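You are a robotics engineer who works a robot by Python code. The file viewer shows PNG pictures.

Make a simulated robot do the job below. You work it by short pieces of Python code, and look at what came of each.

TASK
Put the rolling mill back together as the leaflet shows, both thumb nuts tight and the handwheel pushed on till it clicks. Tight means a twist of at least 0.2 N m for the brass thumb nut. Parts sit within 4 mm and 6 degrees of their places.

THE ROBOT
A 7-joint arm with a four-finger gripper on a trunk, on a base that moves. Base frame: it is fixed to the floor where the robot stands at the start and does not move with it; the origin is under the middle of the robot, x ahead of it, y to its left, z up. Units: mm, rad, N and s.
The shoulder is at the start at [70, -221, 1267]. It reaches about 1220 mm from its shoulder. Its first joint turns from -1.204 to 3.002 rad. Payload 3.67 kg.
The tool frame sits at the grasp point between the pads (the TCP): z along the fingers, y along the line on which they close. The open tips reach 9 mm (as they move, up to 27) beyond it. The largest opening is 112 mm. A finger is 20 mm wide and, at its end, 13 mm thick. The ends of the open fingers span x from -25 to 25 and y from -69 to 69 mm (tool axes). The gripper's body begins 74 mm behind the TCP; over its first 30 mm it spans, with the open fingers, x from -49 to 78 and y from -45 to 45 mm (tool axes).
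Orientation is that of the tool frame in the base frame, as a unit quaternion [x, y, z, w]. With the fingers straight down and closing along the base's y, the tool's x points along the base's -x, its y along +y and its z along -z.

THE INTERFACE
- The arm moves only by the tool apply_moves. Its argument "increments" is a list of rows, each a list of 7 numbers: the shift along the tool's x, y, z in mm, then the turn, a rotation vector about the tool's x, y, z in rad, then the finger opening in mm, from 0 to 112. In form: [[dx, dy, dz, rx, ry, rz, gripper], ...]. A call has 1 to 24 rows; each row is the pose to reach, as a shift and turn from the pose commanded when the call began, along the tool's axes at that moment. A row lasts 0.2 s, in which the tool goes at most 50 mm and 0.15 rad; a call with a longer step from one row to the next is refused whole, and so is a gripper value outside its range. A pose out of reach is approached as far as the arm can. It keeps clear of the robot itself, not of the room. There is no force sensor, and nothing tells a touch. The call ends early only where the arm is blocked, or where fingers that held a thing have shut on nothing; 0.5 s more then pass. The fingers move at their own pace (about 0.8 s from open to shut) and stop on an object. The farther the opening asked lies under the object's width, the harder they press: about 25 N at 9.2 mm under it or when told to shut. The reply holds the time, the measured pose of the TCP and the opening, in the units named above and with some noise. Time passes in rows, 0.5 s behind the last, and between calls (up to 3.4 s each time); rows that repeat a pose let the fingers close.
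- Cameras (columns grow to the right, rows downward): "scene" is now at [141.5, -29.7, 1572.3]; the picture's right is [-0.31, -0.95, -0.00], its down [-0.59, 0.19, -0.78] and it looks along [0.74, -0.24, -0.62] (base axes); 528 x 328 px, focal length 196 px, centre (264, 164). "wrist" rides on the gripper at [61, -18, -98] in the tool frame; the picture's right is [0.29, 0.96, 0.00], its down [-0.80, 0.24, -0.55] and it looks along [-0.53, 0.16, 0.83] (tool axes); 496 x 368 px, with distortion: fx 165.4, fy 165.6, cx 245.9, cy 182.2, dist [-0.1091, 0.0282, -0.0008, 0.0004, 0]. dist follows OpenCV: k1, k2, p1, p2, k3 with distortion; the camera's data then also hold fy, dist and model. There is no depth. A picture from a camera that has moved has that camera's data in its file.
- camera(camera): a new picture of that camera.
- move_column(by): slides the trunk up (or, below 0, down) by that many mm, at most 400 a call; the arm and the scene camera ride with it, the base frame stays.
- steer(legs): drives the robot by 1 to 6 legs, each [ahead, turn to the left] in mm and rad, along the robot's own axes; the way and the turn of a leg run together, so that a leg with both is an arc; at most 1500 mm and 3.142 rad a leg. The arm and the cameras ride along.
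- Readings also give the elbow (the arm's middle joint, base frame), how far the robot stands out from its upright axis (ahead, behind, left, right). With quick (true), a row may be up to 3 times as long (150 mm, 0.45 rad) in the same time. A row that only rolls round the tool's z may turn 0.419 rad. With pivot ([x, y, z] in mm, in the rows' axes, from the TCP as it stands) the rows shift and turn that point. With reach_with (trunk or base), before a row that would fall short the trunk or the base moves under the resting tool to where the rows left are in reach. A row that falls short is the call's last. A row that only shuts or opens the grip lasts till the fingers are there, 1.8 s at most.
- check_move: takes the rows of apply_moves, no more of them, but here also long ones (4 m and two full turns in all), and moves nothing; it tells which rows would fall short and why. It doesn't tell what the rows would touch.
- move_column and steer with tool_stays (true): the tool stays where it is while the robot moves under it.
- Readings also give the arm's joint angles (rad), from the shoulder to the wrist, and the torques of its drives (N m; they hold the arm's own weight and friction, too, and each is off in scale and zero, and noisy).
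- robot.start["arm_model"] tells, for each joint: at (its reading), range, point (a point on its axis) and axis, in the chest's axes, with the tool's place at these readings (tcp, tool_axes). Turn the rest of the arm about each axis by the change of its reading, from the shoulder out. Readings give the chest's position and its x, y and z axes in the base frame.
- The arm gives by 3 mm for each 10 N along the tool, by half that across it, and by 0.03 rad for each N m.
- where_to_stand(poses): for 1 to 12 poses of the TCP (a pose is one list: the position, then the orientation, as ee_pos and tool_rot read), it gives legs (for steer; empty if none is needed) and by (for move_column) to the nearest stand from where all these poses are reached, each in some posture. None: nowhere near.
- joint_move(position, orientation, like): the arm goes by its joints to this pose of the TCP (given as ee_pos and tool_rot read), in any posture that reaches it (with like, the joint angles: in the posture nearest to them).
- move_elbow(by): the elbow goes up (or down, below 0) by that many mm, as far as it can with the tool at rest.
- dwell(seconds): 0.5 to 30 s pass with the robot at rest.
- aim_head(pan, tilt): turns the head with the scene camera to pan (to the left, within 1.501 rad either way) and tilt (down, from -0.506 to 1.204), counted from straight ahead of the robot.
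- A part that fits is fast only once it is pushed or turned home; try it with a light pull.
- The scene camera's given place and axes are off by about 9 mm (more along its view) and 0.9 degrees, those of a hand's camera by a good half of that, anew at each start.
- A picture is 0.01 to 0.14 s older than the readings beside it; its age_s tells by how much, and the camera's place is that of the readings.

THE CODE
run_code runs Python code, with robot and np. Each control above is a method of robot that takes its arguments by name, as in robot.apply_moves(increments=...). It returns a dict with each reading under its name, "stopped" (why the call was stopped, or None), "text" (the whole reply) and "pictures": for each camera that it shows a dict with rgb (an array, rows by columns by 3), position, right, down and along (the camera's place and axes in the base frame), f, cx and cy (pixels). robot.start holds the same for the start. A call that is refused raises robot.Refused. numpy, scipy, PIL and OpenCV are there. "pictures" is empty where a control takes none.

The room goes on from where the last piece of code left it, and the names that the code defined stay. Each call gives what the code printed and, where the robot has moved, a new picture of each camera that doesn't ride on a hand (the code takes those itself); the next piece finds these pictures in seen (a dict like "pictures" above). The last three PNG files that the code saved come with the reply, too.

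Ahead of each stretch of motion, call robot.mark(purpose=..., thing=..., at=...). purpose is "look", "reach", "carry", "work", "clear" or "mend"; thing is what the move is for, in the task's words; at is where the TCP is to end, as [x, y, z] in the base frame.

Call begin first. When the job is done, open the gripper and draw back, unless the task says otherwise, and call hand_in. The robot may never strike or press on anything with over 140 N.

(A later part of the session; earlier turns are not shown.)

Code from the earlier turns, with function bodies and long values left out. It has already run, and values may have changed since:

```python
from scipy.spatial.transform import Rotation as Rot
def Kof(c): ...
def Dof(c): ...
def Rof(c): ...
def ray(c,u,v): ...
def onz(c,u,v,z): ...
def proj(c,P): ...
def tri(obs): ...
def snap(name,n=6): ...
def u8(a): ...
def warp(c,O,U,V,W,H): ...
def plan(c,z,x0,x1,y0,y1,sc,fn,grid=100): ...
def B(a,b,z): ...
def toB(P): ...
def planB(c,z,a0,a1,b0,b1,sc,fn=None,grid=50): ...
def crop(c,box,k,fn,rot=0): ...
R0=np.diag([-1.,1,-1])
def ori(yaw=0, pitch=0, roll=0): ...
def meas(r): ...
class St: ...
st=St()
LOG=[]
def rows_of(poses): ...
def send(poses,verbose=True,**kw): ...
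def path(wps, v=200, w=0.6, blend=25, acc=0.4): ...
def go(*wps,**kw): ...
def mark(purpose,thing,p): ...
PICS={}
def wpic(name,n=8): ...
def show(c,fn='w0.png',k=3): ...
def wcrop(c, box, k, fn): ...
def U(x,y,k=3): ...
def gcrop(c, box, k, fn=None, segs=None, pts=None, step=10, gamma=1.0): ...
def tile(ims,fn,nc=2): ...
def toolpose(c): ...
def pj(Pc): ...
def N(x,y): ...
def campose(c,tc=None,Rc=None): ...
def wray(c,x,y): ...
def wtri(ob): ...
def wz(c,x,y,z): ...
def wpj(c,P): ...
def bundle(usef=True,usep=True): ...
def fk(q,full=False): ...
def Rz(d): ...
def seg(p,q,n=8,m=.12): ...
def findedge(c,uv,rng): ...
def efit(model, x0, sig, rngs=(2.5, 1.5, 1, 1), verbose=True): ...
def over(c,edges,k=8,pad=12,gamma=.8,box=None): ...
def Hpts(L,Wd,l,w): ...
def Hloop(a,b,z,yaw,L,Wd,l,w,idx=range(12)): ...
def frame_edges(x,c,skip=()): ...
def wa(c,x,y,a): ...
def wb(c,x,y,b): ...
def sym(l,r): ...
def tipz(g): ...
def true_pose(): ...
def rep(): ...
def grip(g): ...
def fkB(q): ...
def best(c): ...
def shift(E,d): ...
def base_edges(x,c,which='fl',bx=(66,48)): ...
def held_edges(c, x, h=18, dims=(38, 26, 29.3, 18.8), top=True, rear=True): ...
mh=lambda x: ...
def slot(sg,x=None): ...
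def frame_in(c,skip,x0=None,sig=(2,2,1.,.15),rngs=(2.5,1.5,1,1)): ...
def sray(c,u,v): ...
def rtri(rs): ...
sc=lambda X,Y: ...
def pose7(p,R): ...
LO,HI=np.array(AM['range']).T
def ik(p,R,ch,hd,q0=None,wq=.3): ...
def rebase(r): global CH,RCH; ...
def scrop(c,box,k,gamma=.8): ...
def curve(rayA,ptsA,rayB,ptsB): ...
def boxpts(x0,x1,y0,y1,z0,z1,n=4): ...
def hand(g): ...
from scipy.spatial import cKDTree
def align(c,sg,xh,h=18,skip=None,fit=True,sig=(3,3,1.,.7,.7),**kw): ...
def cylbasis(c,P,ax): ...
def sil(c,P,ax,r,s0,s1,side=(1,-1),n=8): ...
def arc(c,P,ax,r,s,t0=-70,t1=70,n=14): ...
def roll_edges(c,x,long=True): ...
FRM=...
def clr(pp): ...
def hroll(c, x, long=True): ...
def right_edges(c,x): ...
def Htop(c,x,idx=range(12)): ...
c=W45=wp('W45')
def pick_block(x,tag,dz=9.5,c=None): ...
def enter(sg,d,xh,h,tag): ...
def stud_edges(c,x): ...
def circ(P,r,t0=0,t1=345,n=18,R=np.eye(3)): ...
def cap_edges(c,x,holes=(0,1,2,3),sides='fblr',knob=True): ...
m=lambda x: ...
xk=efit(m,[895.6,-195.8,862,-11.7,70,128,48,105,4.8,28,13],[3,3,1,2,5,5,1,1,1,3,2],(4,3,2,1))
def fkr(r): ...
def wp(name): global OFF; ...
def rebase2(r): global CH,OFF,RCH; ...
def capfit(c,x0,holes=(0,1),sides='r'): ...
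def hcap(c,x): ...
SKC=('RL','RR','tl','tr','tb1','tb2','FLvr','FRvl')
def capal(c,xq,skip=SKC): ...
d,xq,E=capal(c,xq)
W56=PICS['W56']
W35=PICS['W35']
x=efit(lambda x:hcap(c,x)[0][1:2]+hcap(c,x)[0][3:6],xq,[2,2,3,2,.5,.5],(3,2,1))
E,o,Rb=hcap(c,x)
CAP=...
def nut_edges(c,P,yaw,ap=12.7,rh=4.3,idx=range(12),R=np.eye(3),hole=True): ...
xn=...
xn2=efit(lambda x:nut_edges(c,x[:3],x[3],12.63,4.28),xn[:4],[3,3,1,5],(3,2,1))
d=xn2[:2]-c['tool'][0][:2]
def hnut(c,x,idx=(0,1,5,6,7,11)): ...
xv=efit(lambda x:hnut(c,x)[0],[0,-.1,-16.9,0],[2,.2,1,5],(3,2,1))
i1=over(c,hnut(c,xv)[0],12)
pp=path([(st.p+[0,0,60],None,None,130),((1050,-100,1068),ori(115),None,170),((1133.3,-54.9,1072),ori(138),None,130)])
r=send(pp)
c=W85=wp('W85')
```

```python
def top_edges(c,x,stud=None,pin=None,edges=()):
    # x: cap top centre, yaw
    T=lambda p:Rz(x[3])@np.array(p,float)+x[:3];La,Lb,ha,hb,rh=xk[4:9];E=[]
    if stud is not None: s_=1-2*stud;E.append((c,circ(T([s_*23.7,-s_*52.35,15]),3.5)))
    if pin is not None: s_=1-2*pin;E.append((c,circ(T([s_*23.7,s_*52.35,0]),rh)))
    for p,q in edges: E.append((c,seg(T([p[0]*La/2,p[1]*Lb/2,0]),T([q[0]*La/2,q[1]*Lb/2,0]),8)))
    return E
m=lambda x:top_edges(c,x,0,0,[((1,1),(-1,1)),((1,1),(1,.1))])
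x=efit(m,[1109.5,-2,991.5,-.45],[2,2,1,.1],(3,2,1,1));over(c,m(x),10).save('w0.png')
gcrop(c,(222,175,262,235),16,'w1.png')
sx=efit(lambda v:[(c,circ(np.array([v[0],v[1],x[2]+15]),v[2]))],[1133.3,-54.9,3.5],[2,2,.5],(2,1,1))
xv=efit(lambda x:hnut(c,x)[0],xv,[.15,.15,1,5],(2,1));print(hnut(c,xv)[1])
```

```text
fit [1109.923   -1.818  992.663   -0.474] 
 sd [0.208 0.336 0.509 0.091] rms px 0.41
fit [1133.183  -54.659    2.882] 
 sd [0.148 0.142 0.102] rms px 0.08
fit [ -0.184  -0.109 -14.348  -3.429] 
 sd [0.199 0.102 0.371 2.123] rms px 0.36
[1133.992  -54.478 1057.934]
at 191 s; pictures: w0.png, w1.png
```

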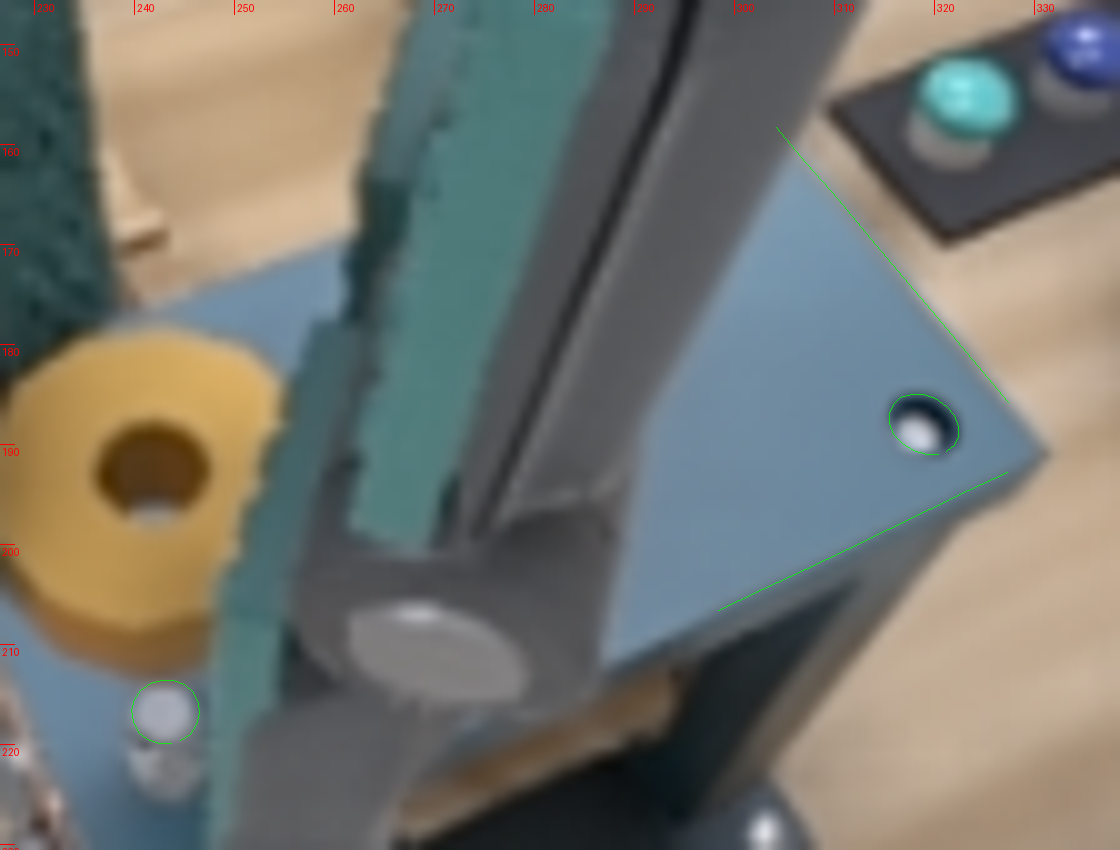

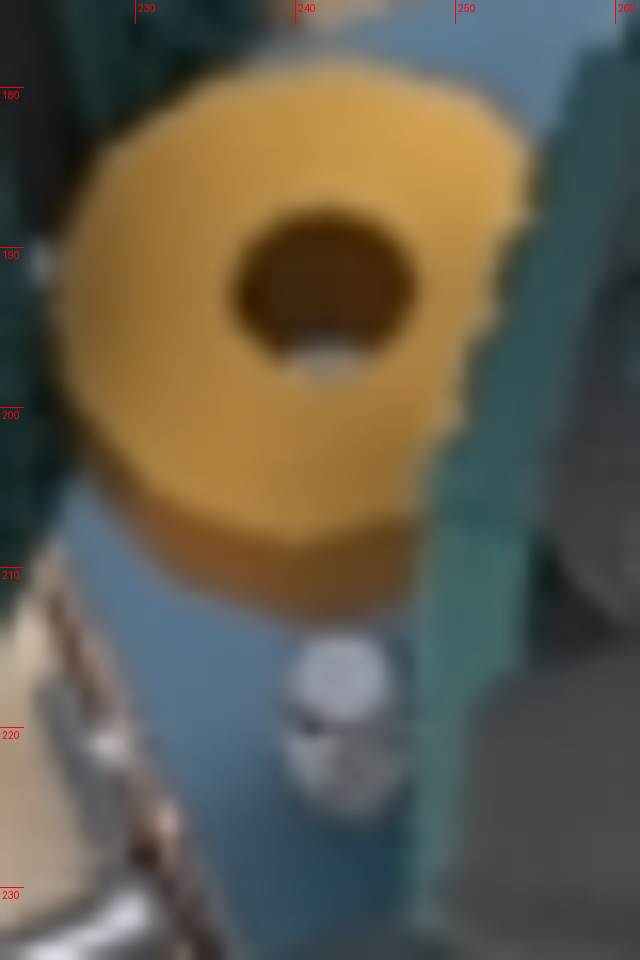

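```python
XC=x.copy();SREL=np.array([sx[0],sx[1]])-x[:2]
r=go(((1132.8,-55.1,1037.7),ori(165),None,45));c=wp('W86')
m=lambda x:top_edges(c,x,None,0,[((1,1),(-.3,1)),((1,1),(1,.3)),((1,-1),(.4,-1)),((1,-1),(1,-.75))])
x=efit(m,XC,[2,2,.7,.1],(3,2,1,1));over(c,m(x)+hnut(c,xv)[0],9).save('w0.png');print('stud - nut',x[:2]+SREL-hnut(c,xv)[1][:2],hnut(c,xv)[1][2]-13-x[2]);print(r['text'])
```

```text
t 193.0 cmd [1132.8  -55.1 1037.7] err [ 0.155  0.693 -0.3  ] rot [ 0.    -0.115 -0.006] open 23.6 
  q [2.053, 0.398, 0.497, 1.55, -0.922, -0.817, -2.669] tau [50.37, -6.5, 12.76, -7.65, 0.33, 0.68, 0.04]
W86 tool [1133.468  -54.532 1037.982] err [0.668 0.568 0.282] rot [-0.009 -0.069  0.097] lean [-0.0001, -0.0005] OFF [1.878 1.527 0.431]
fit [1110.634   -1.797  992.247   -0.287] 
 sd [0.131 0.156 0.245 0.095] rms px 0.23
stud - nut [ 0.202 -0.161] 18.387630805570325
clock: 193.0
ee_pos: [1080.2, -346.0, 1037.4]
tool_rot: [0.966, -0.259, 0.001, 0.0]
opening: 23.6
joint angles: [2.053, 0.398, 0.497, 1.55, -0.922, -0.817, -2.669]
joint torques: [50.37, -6.5, 12.76, -7.65, 0.33, 0.68, 0.04]
elbow: [716.7, -298.7, 1573.8]
joints allow a turn about the tool's z of: [5.061, -0.349]
trunk travel left (down, up): [-823.0, 17.0]
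robot x, y, heading: [573.2, 341.1, -0.683]
stands out: [911.0, 280.0, 300.0, 500.0]
chest position: [575.0, 342.5, 1374.7]
chest axes: [[0.7748, -0.6322, -0.0003], [0.6322, 0.7748, 0.0005], [-0.0001, -0.0005, 1.0]]
head pan, tilt: [-0.052, 0.799]
at 193 s; pictures: scene, w0.png
```

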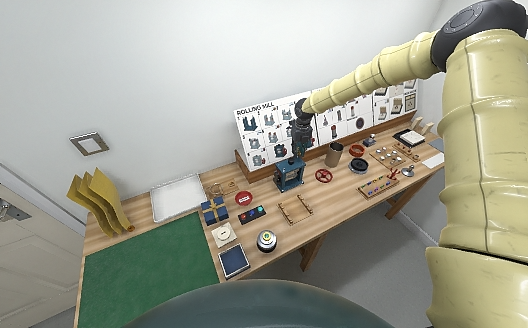

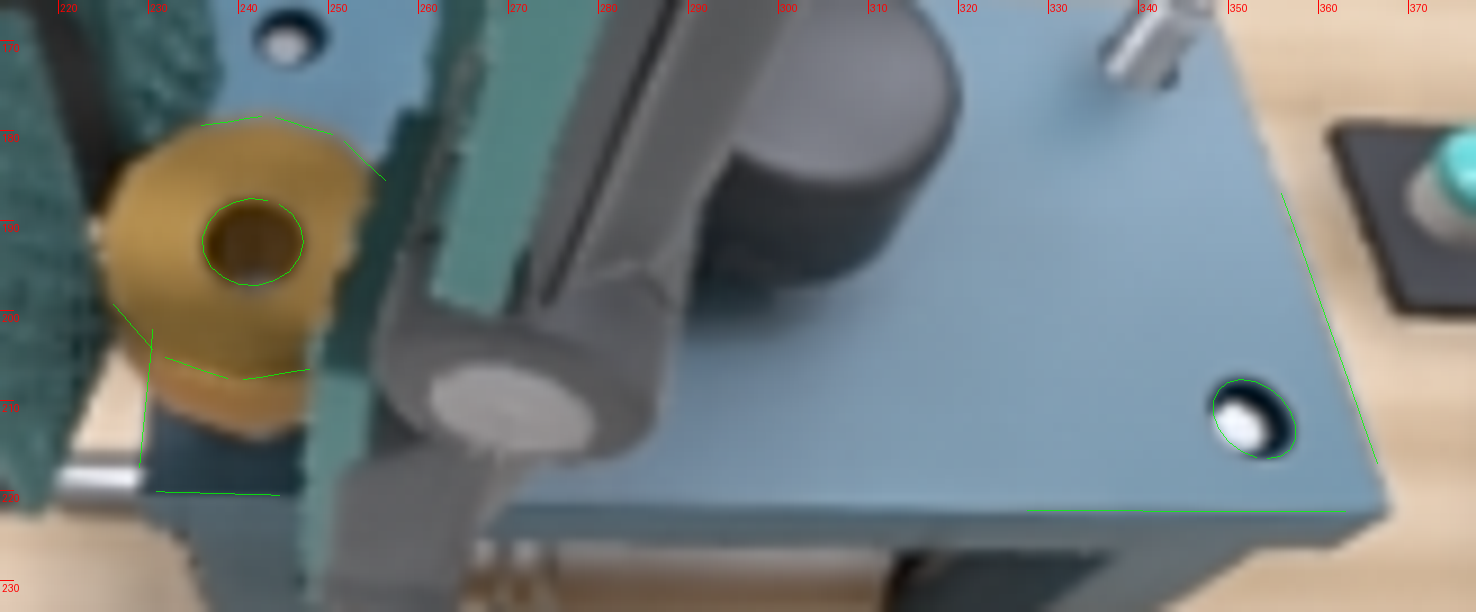

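```python
mT=lambda c,x:top_edges(c,x,None,0,[((1,1),(-.3,1)),((1,1),(1,.3))])+top_edges(c,x,None,1)
r=go((st.p+[0,0,-7],None,None,15));c=wp('W87')
x=efit(lambda x:mT(c,x),XC,[2,2,1,.1],(3,2,1,1));xv2=efit(lambda x:hnut(c,x)[0],xv,[.15,.15,2,5],(2,1));over(c,mT(c,x)+hnut(c,xv2)[0],9).save('w0.png');print('stud - nut',x[:2]+SREL-hnut(c,xv2)[1][:2],hnut(c,xv2)[1][2]-13-x[2])
```

```text
t 194.1 cmd [1132.8  -55.1 1030.7] err [-0.036 -0.911  0.4  ] rot [ 0.    -0.115 -0.006] open 23.6 
  q [2.044, 0.396, 0.494, 1.546, -0.925, -0.81, -2.667] tau [51.86, -6.89, 12.1, -7.19, 0.24, 0.52, -0.12]
W87 tool [1133.26   -55.675 1031.236] err [ 0.46  -0.575  0.536] rot [-0.029 -0.078 -0.008] lean [-0.0001, -0.0005] OFF [1.839 1.584 0.23 ]
fit [1110.551   -1.716  991.153   -0.48 ] 
 sd [0.164 0.164 0.245 0.081] rms px 0.37
fit [ -0.191  -0.155 -14.358  -3.928] 
 sd [0.135 0.093 0.262 2.385] rms px 0.29
stud - nut [0.308 1.025] 12.725459442507486
at 194 s; pictures: scene, w0.png
```

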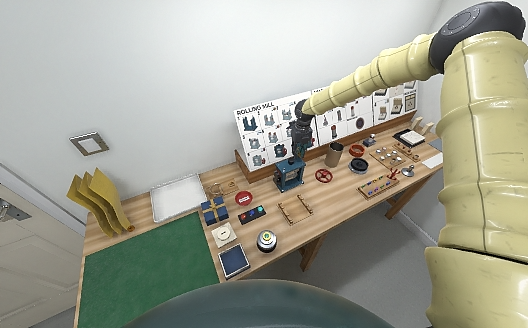

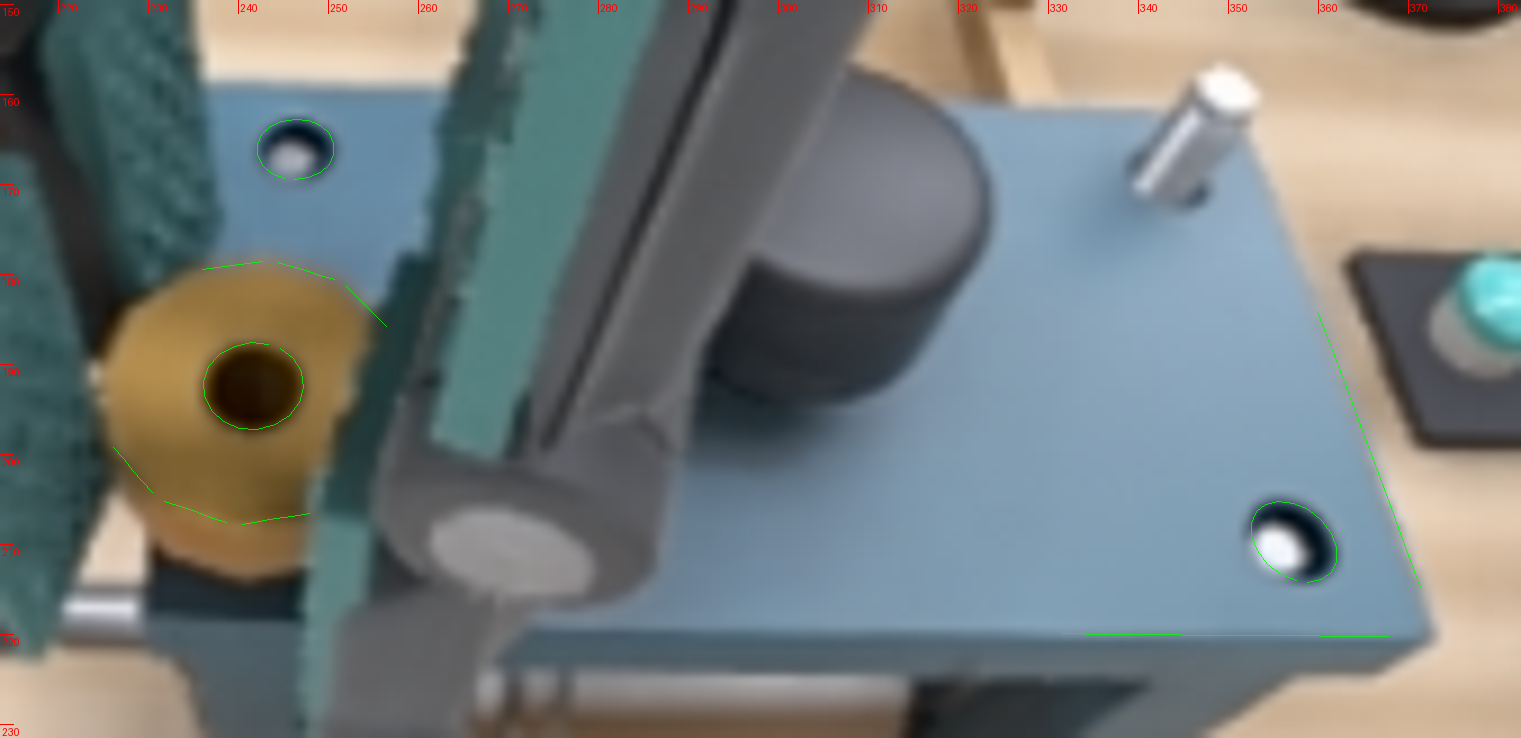

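```python
def nutstate(tag,fn='w0.png'):
    c=wp(tag);x=efit(lambda x:mT(c,x),XC,[2,2,1,.1],(3,2,1,1),False);xv2=efit(lambda x:hnut(c,x)[0],xv,[.15,.15,2,5],(2,1),False);over(c,mT(c,x)+hnut(c,xv2)[0],8).save(fn)
    print('  cap',x,'nut in hand',xv2,'stud - nut',x[:2]+SREL-hnut(c,xv2)[1][:2],'gap',hnut(c,xv2)[1][2]-13-x[2]);return c
r=go((st.p+[.1,.5,-5],None,None,15));c=nutstate('W88')
```

```text
t 195.3 cmd [1132.9  -54.6 1025.7] err [-0.432 -1.076 -0.7  ] rot [ 0.115 -0.115 -0.006] open 23.6 
  q [2.037, 0.396, 0.492, 1.546, -0.927, -0.801, -2.667] tau [52.57, -6.46, 11.95, -8.17, 0.06, 0.48, -0.02]
W88 tool [1132.957  -55.387 1024.598] err [ 0.057 -0.787 -1.102] rot [ 0.044 -0.061  0.056] lean [0.0004, -0.0007] OFF [ 1.879  1.722 -0.041]
  cap [1110.119   -1.845  991.104   -0.415] nut in hand [ -0.157  -0.115 -14.6    -3.987] stud - nut [0.226 0.618] gap 5.895020262936896
at 195 s; pictures: scene, w0.png
```

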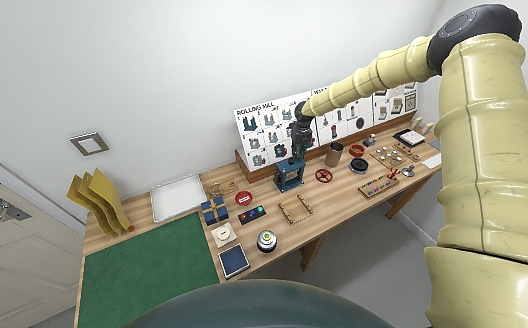

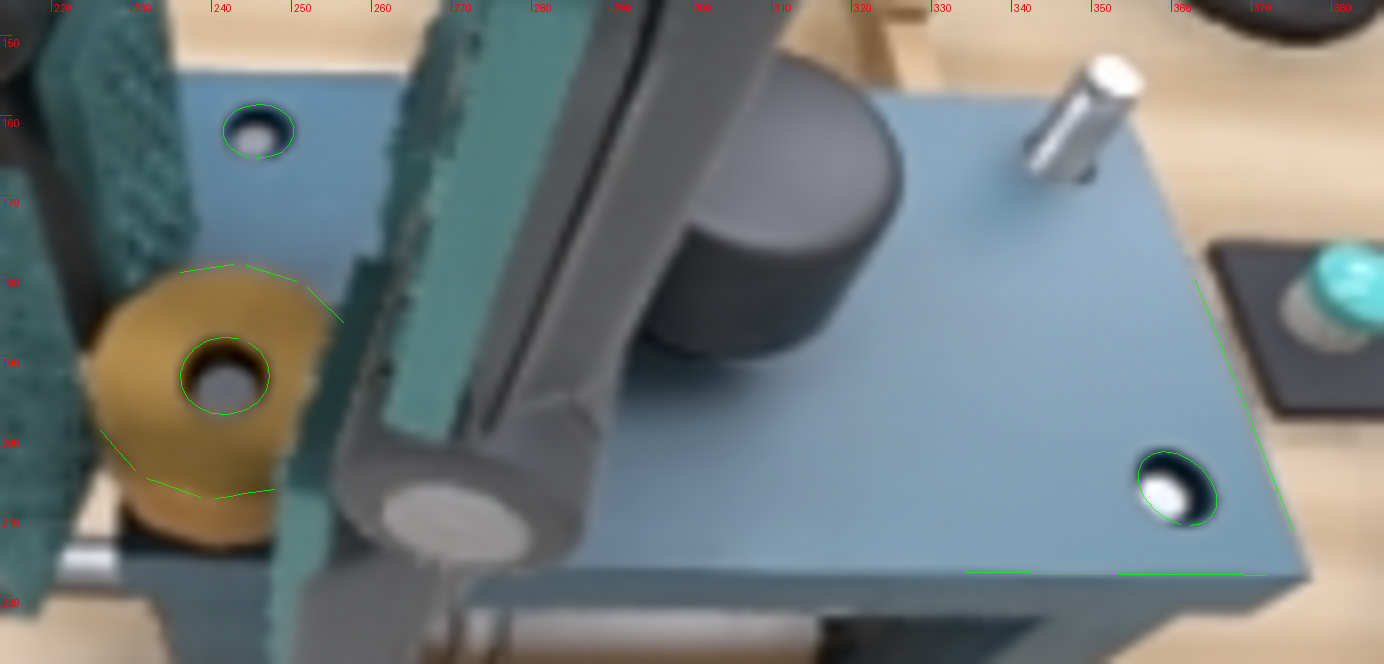

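```python
r=go((st.p+[.1,.4,-5.5],None,None,15));c=nutstate('W89')
```

```text
t 196.3 cmd [1133.   -54.2 1020.2] err [-0.558 -1.38   4.8  ] rot [ 0.    -0.229 -0.006] open 23.6 
  q [2.035, 0.393, 0.492, 1.543, -0.927, -0.799, -2.665] tau [42.44, -7.34, 8.93, -5.01, 0.42, 0.29, -0.13]
W89 tool [1133.292  -55.001 1024.989] err [ 0.292 -0.801  4.789] rot [ 0.041 -0.127 -0.009] lean [-0.0004, -0.0001] OFF [ 1.694  1.576 -0.006]
  cap [1110.541   -1.56   991.698   -0.462] nut in hand [ -0.198  -0.059 -14.576  -5.575] stud - nut [0.27  0.584] gap 5.715392027168718
at 196 s; pictures: scene, w0.png
```

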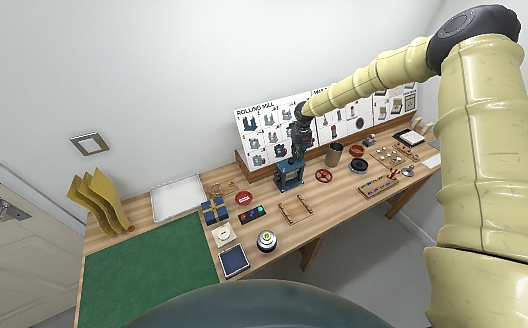

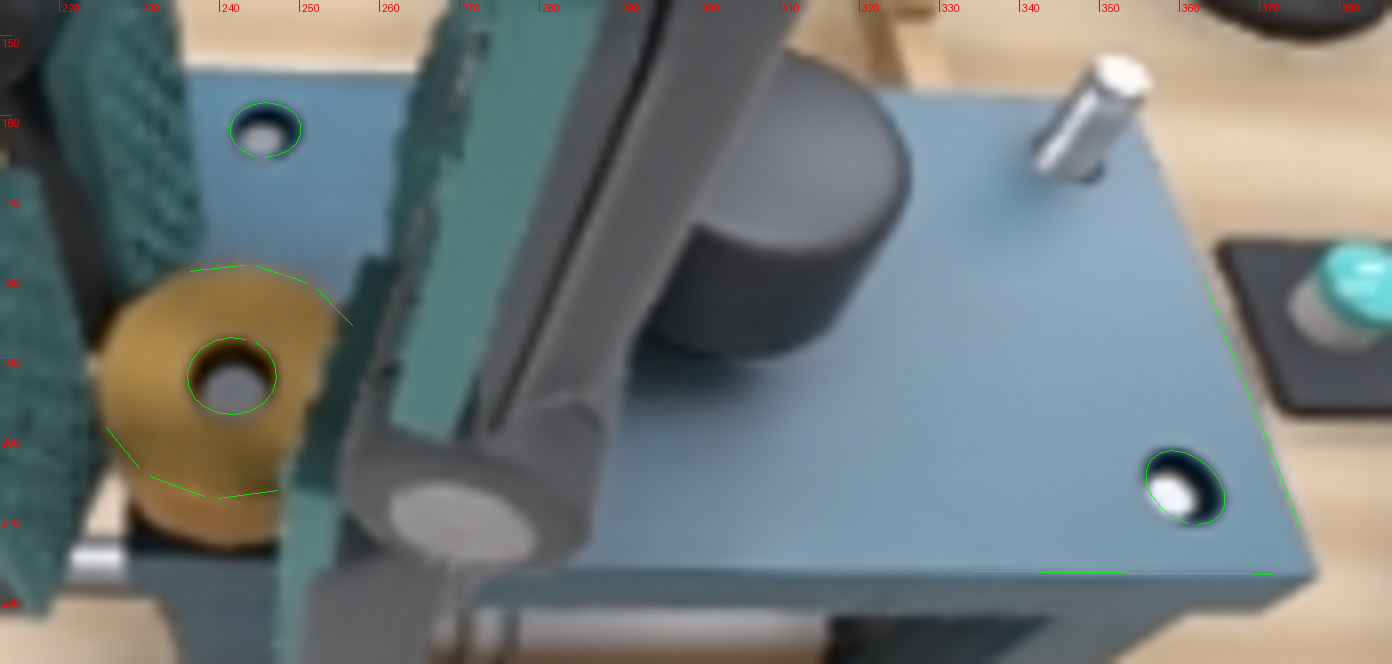

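```python
st.yaw=165
def spin(dyaw,dz=0,g=None,wmax=.40):
    # pure rolls about the tool's axis; any axial shift goes into the slow first row
    tot=abs(np.radians(dyaw));n=1
    while True:
        prof=np.minimum(wmax,np.minimum(.14*np.arange(1,n+1),.14*np.arange(n,0,-1)))
        if prof.sum()>=tot: break
        n+=1
    cum=np.cumsum(prof)/prof.sum()*dyaw;g=st.g if g is None else g
    rows=[[0,0,float(-dz),0,0,float(-np.radians(a)),float(g)] for a in cum]
    r=robot.apply_moves(increments=rows);st.yaw+=dyaw;st.p=st.p+st.R@[0,0,-dz];st.R=st.R@Rz(-dyaw);st.g=g;st.r=r
    print('t',r['clock'],'yaw',st.yaw,'open',r['opening'],'q',r['joint angles'],'tau',r['joint torques'],r["joints allow a turn about the tool's z of"],r['stopped'])
    if r['stopped']: print(r['text'])
    return r
mark('work','first thumb nut',(1133,-54.5,1019))
r=spin(-135,1.3);c=wp('W90');gcrop(c,(130,120,370,290),6,'w0.png')
```

```text
t 198.5 yaw 30 open 23.1 q [2.135, 0.068, 0.087, 1.545, -0.192, -0.595, -0.801] tau [47.51, -2.27, 2.28, -7.63, 0.36, 0.15, 0.0] [2.793, -2.793] None
W90 tool [1134.024  -55.701 1023.93 ] err [ 1.024 -1.501  2.43 ] rot [-0.018 -0.296  0.174] lean [-0.0001, -0.0002] OFF [ 1.864  1.173 -0.38 ]
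at 198 s; pictures: scene, w0.png
```

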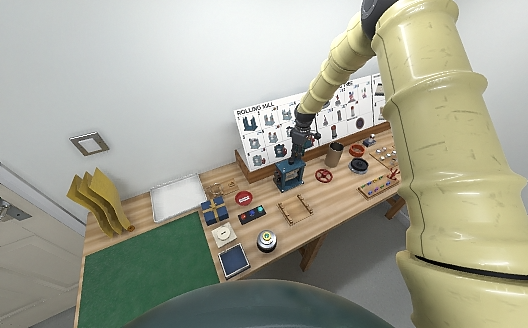

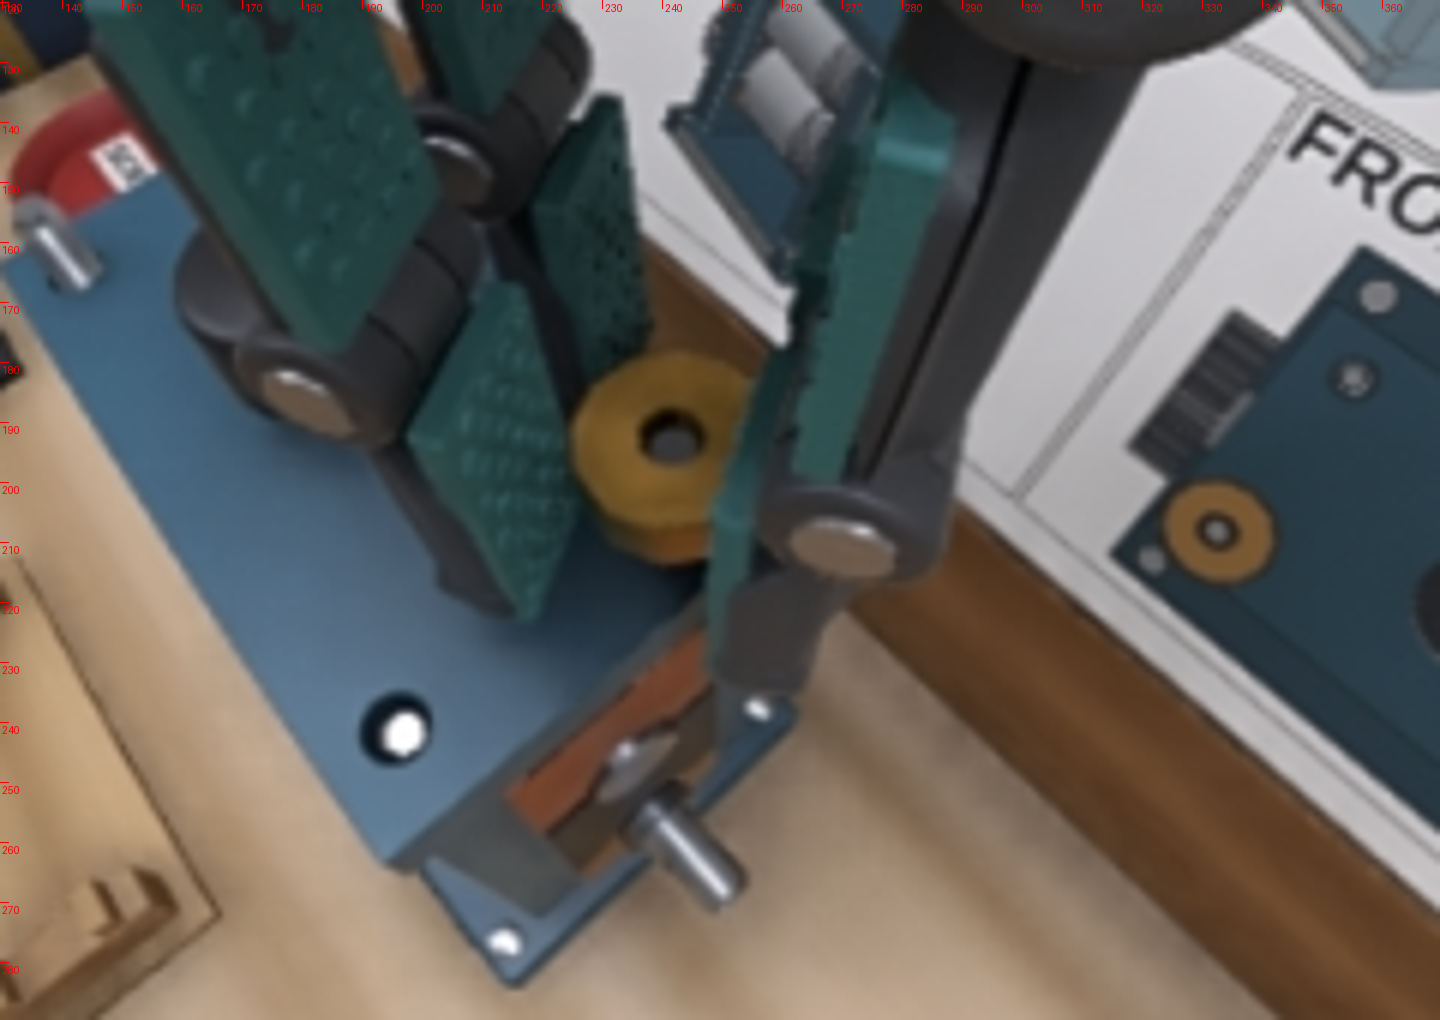

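```python
for a in(165,195,225): print(a,robot.check_move(increments=[[0,0,0,0,0,float(np.radians(a)*k/12),14] for k in range(1,13)])['text'])
def depth(c):
    # depth of the stud's tip under the nut's top, from the bore
    xv2=efit(lambda x:hnut(c,x)[0],xv,[.15,.15,2,8],(2,1),False);P=hnut(c,xv2)[1];o=campose(c)[0]-P;an=np.degrees(np.arctan2(-o[1],-o[0]))
    return xv2,[efit(lambda v:[(c,circ(P-[0,0,v[0]],2.9,an-50,an+50,7))],[d0],[10],(1.2,.8),False)[0].round(2) for d0 in(0,1.5,3,4.5)]
for n in('W88','W89','W90'): print(n,depth(PICS[n]))
```

```text
165 every row is in reach
195 every row is in reach
225 every row is in reach
W88 (array([ -0.157,  -0.113, -14.603,  -4.201]), [np.float64(-2.1), np.float64(3.23), np.float64(3.22), np.float64(3.21)])
W89 (array([ -0.201,  -0.057, -14.578,  -5.999]), [np.float64(-2.03), np.float64(3.29), np.float64(3.28), np.float64(3.27)])
W90 (array([ -0.247,  -0.091, -13.916,  -4.067]), [np.float64(-2.12), np.float64(3.09), np.float64(3.1), np.float64(3.1)])
at 198 s; pictures: scene
```

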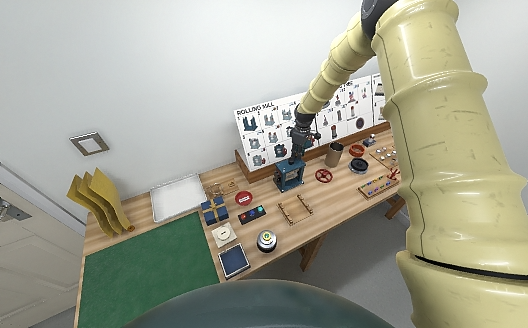

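```python
r=spin(-195,0);c=wp('W91');print(depth(c));tile([gcrop(PICS[n],(220,172,262,218),12,gamma=.7) for n in('W89','W90','W91')],'w0.png',3)
x=efit(lambda x:mT(c,x),XC,[2,2,1,.1],(3,2,1,1));print('gap',hnut(c,depth(c)[0])[1][2]-13-x[2]);over(c,mT(c,x),7).save('w1.png')
```

```text
t 201.0 yaw -165 open 23.1 q [2.087, -0.302, -0.337, 1.545, 0.712, -0.703, 1.967] tau [47.77, 1.61, -5.0, -7.86, 0.51, 0.05, -0.1] [0.349, -6.283] None
W91 tool [1133.566  -54.902 1023.039] err [ 0.566 -0.702  1.539] rot [-0.259 -0.053 -0.049] lean [0.0001, -0.0004] OFF [ 2.094  1.652 -0.36 ]
(array([ -0.236,  -0.123, -14.027,  -6.498]), [np.float64(-2.19), np.float64(2.04), np.float64(1.98), np.float64(2.03)])
fit [1109.619   -0.087  988.768   -0.508] 
 sd [0.182 0.219 0.372 0.094] rms px 0.36
gap 7.244249484249394
at 201 s; pictures: scene, w0.png, w1.png
```

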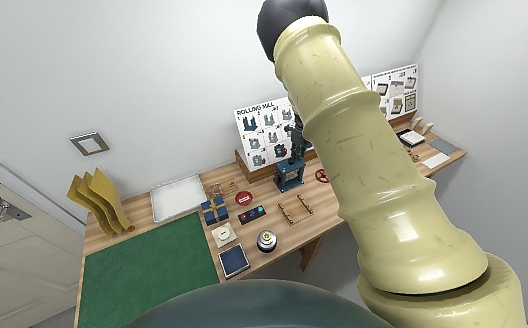

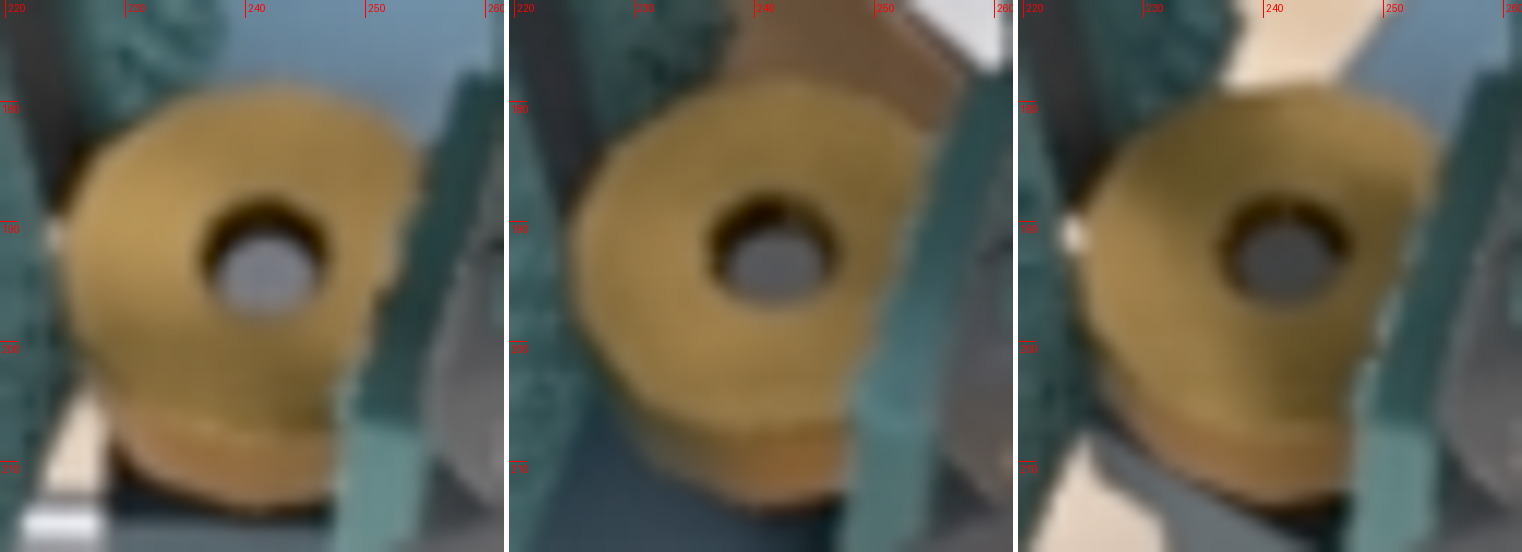

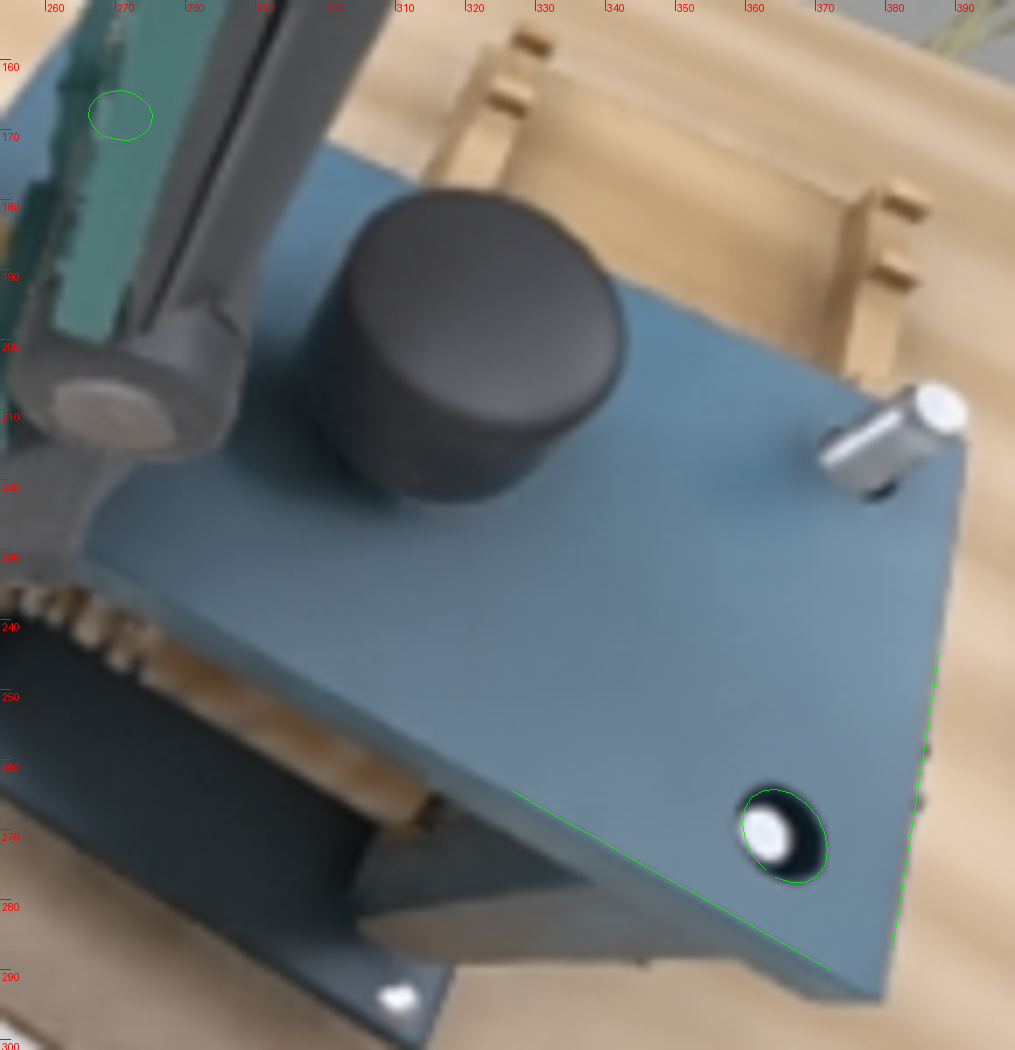

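```python
import inspect
print(LO,HI)
c=nutstate('W100');print(depth(c))
```

```text
[-1.152 -0.401 -2.566  0.035 -2.862 -2.007 -3.002] [2.967 2.566 2.566 2.513 2.862 2.007 3.002]
W100 tool [1133.647  -54.735 1023.046] err [ 0.647 -0.535  1.546] rot [-0.259 -0.053 -0.049] lean [0.0001, -0.0004] OFF [ 2.255  1.987 -0.346]
  cap [1109.677    0.169  988.618   -0.489] nut in hand [ -0.239  -0.114 -14.032  -6.489] stud - nut [-0.924  1.955] gap 7.3951787332956656
(array([ -0.229,  -0.113, -14.046,  -6.661]), [np.float64(-2.19), np.float64(2.04), np.float64(1.99), np.float64(2.04)])
at 201 s; pictures: w0.png
```

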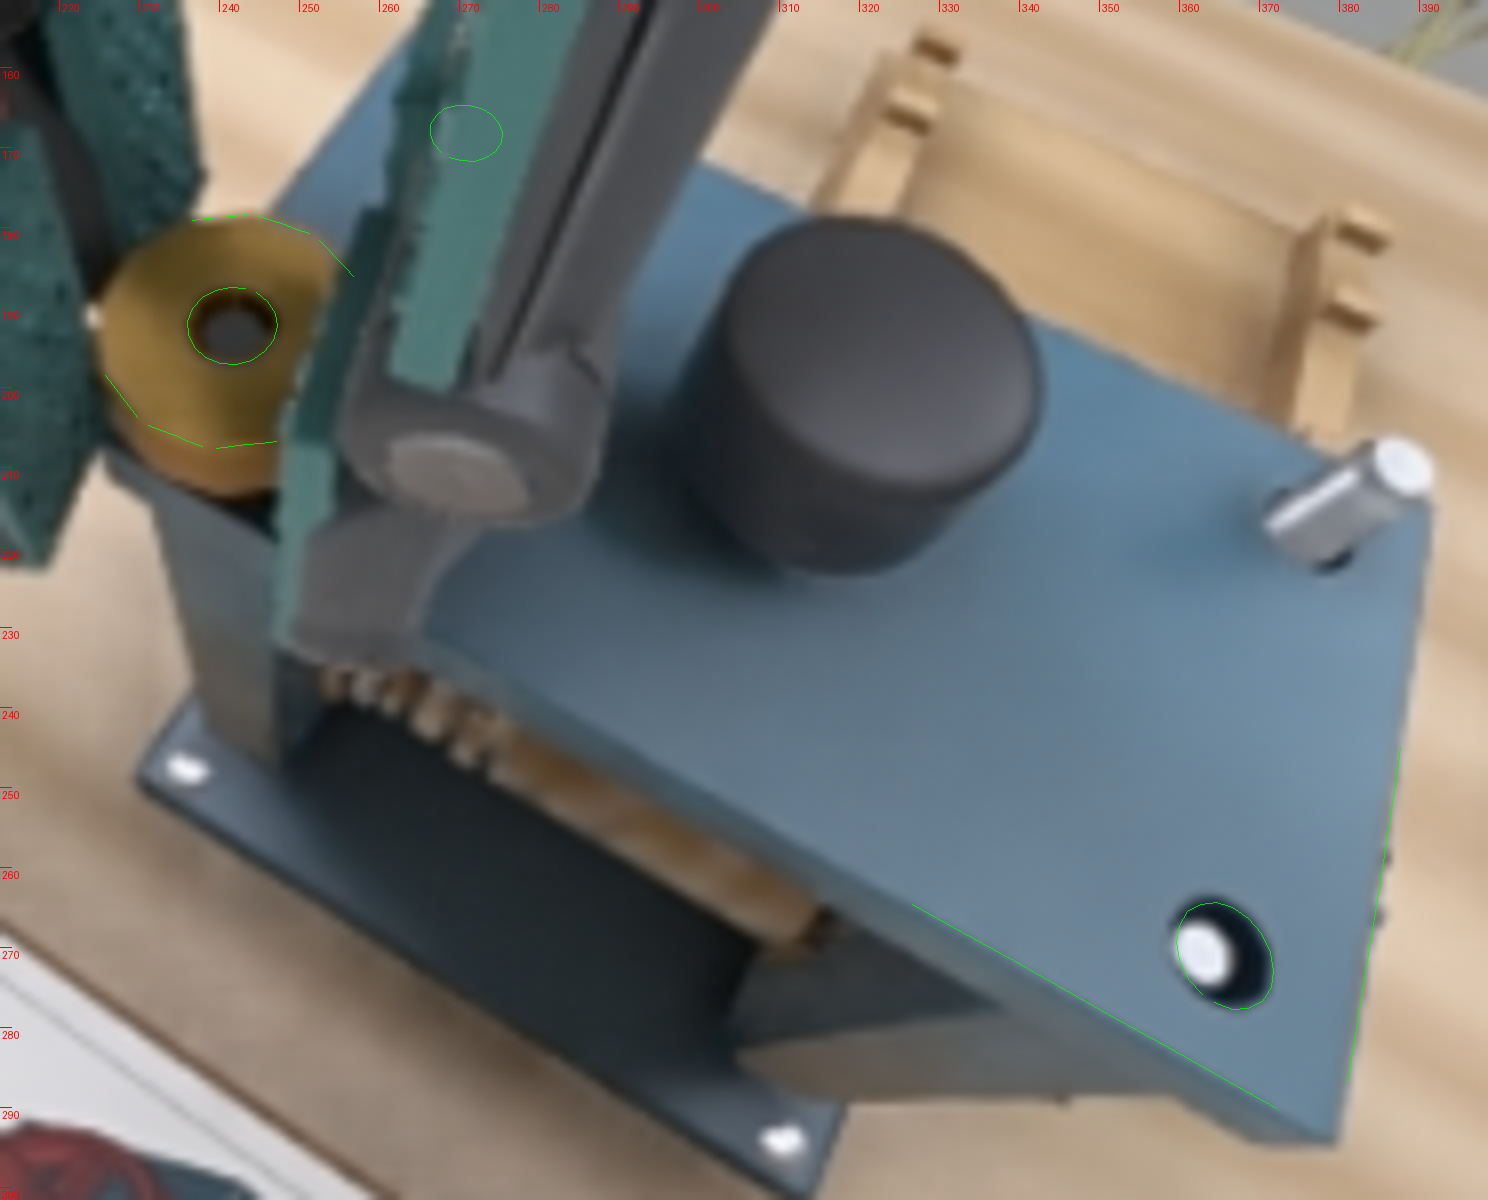

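```python
print([ (l[4]) for l in LOG[-3:]])
rows=[[0,0,0,0,0,float(-np.radians(a)),32] for a in np.linspace(22,330,15)]
print(robot.check_move(increments=rows)['text'])
mark('work','thumb nut',st.p)
grip(32)
c=wp('W101');show(c,'w0.png',2)
```

```text
[[2.044, 0.396, 0.494, 1.546, -0.925, -0.81, -2.667], [2.037, 0.396, 0.492, 1.546, -0.927, -0.801, -2.667], [2.035, 0.393, 0.492, 1.543, -0.927, -0.799, -2.665]]
every row is in reach
t 201.7 cmd [1133.   -54.2 1021.5] err [-0.542  0.488 -0.2  ] rot [-0.221 -0.059 -0.103] open 31.8 
  q [2.086, -0.304, -0.335, 1.546, 0.716, -0.702, 1.967] tau [51.79, 1.42, -7.54, -9.14, 0.32, 0.59, -0.09]
W101 tool [1133.244  -53.65  1021.85 ] err [0.244 0.55  0.35 ] rot [-0.141 -0.035 -0.054] lean [0.0, -0.0003] OFF [ 2.025  1.459 -0.269]
at 202 s; pictures: scene, w0.png
```

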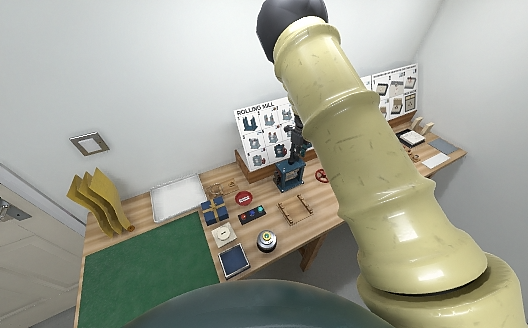

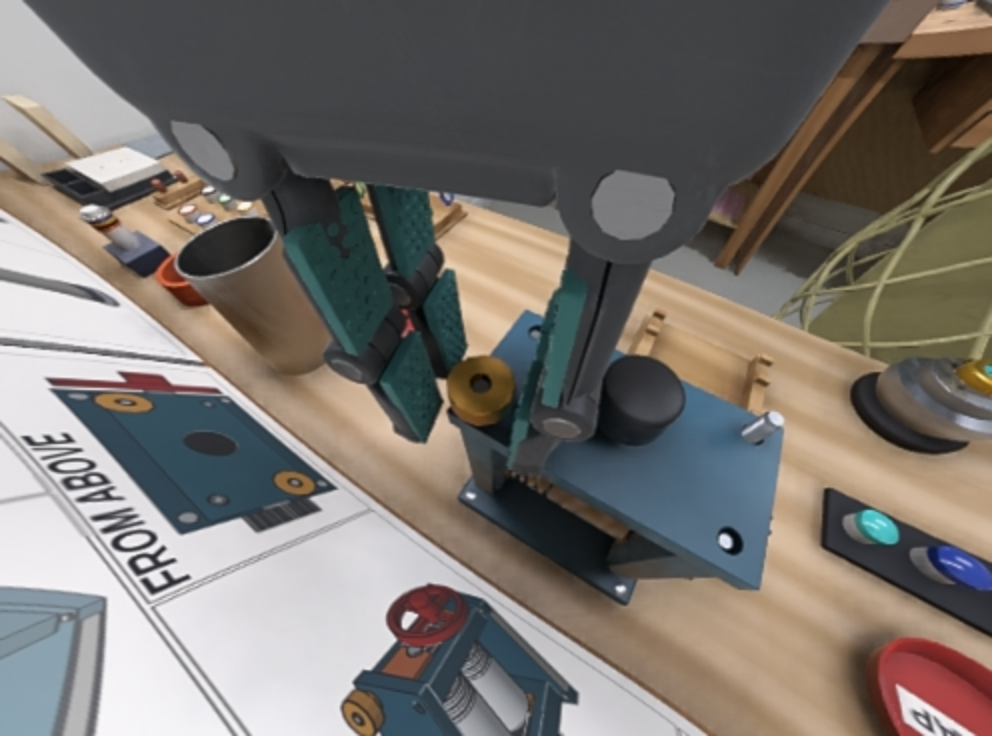

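```python
spin(330)
c=wp('W102');print(depth(c))
grip(14)
c=wp('W103');print(depth(c))
tile([gcrop(PICS[k],(205,160,295,240),6) for k in('W101','W102','W103')],3).save('w0.png') if False else None
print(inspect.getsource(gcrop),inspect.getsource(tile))
```

```text
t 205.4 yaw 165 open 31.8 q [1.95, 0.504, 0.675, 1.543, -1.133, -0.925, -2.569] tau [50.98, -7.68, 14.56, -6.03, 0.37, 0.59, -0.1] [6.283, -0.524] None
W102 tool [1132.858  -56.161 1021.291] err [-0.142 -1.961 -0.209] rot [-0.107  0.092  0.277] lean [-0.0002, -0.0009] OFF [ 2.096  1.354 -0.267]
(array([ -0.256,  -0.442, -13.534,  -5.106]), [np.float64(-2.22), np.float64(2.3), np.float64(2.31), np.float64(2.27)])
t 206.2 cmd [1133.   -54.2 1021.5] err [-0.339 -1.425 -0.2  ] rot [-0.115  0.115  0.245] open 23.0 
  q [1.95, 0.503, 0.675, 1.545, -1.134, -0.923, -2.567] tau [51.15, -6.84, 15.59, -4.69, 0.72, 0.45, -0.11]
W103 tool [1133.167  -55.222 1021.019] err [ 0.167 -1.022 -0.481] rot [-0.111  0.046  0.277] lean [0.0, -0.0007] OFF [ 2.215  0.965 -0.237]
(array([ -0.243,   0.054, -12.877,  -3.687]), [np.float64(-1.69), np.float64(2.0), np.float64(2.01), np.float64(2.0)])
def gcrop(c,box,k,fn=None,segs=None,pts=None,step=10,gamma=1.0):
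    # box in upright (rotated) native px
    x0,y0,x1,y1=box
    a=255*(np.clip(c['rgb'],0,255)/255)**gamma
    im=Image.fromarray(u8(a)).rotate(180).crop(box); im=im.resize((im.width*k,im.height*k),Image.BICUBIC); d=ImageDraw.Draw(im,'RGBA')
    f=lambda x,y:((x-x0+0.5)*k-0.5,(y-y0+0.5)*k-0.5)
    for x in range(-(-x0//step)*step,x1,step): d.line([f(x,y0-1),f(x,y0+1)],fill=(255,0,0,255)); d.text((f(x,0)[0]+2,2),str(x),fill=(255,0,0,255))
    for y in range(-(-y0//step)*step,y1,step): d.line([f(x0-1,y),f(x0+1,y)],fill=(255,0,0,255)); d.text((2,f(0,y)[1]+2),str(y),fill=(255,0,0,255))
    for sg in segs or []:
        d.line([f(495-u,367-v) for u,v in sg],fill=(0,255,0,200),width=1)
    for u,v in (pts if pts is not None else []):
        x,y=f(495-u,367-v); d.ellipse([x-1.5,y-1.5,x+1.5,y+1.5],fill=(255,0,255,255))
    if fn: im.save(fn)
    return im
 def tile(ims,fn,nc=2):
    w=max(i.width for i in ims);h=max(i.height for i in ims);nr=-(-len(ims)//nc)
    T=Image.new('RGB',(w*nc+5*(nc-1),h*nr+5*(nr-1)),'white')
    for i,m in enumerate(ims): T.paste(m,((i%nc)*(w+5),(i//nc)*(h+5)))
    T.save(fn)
at 206 s; pictures: scene
```

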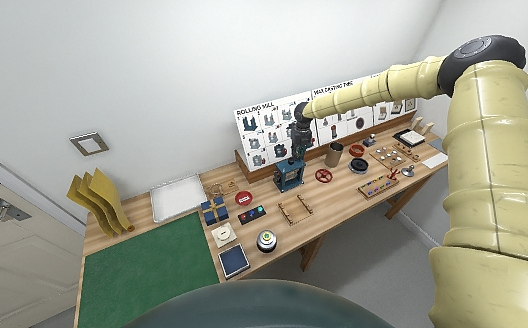

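```python
spin(-330,dz=-0.7)
c=wp('W104');print(depth(c))
tile([gcrop(PICS[k],(205,160,295,240),6) for k in('W100','W103','W104')],'w0.png',3)
```

```text
t 210.4 yaw -165 open 22.7 q [2.098, -0.25, -0.272, 1.543, 0.604, -0.667, 2.04] tau [50.89, -0.37, -5.42, -7.37, 0.32, -0.18, -0.04] [0.698, -6.283] None
W104 tool [1133.709  -55.075 1019.377] err [ 0.709 -0.875 -1.423] rot [ 0.06  -0.075 -0.185] lean [0.0002, -0.0006] OFF [ 2.368  0.972 -0.028]
(array([ -0.339,  -0.189, -12.245,  -3.828]), [np.float64(0.76), np.float64(0.74), np.float64(0.78), np.float64(4.02)])
at 210 s; pictures: scene, w0.png
```

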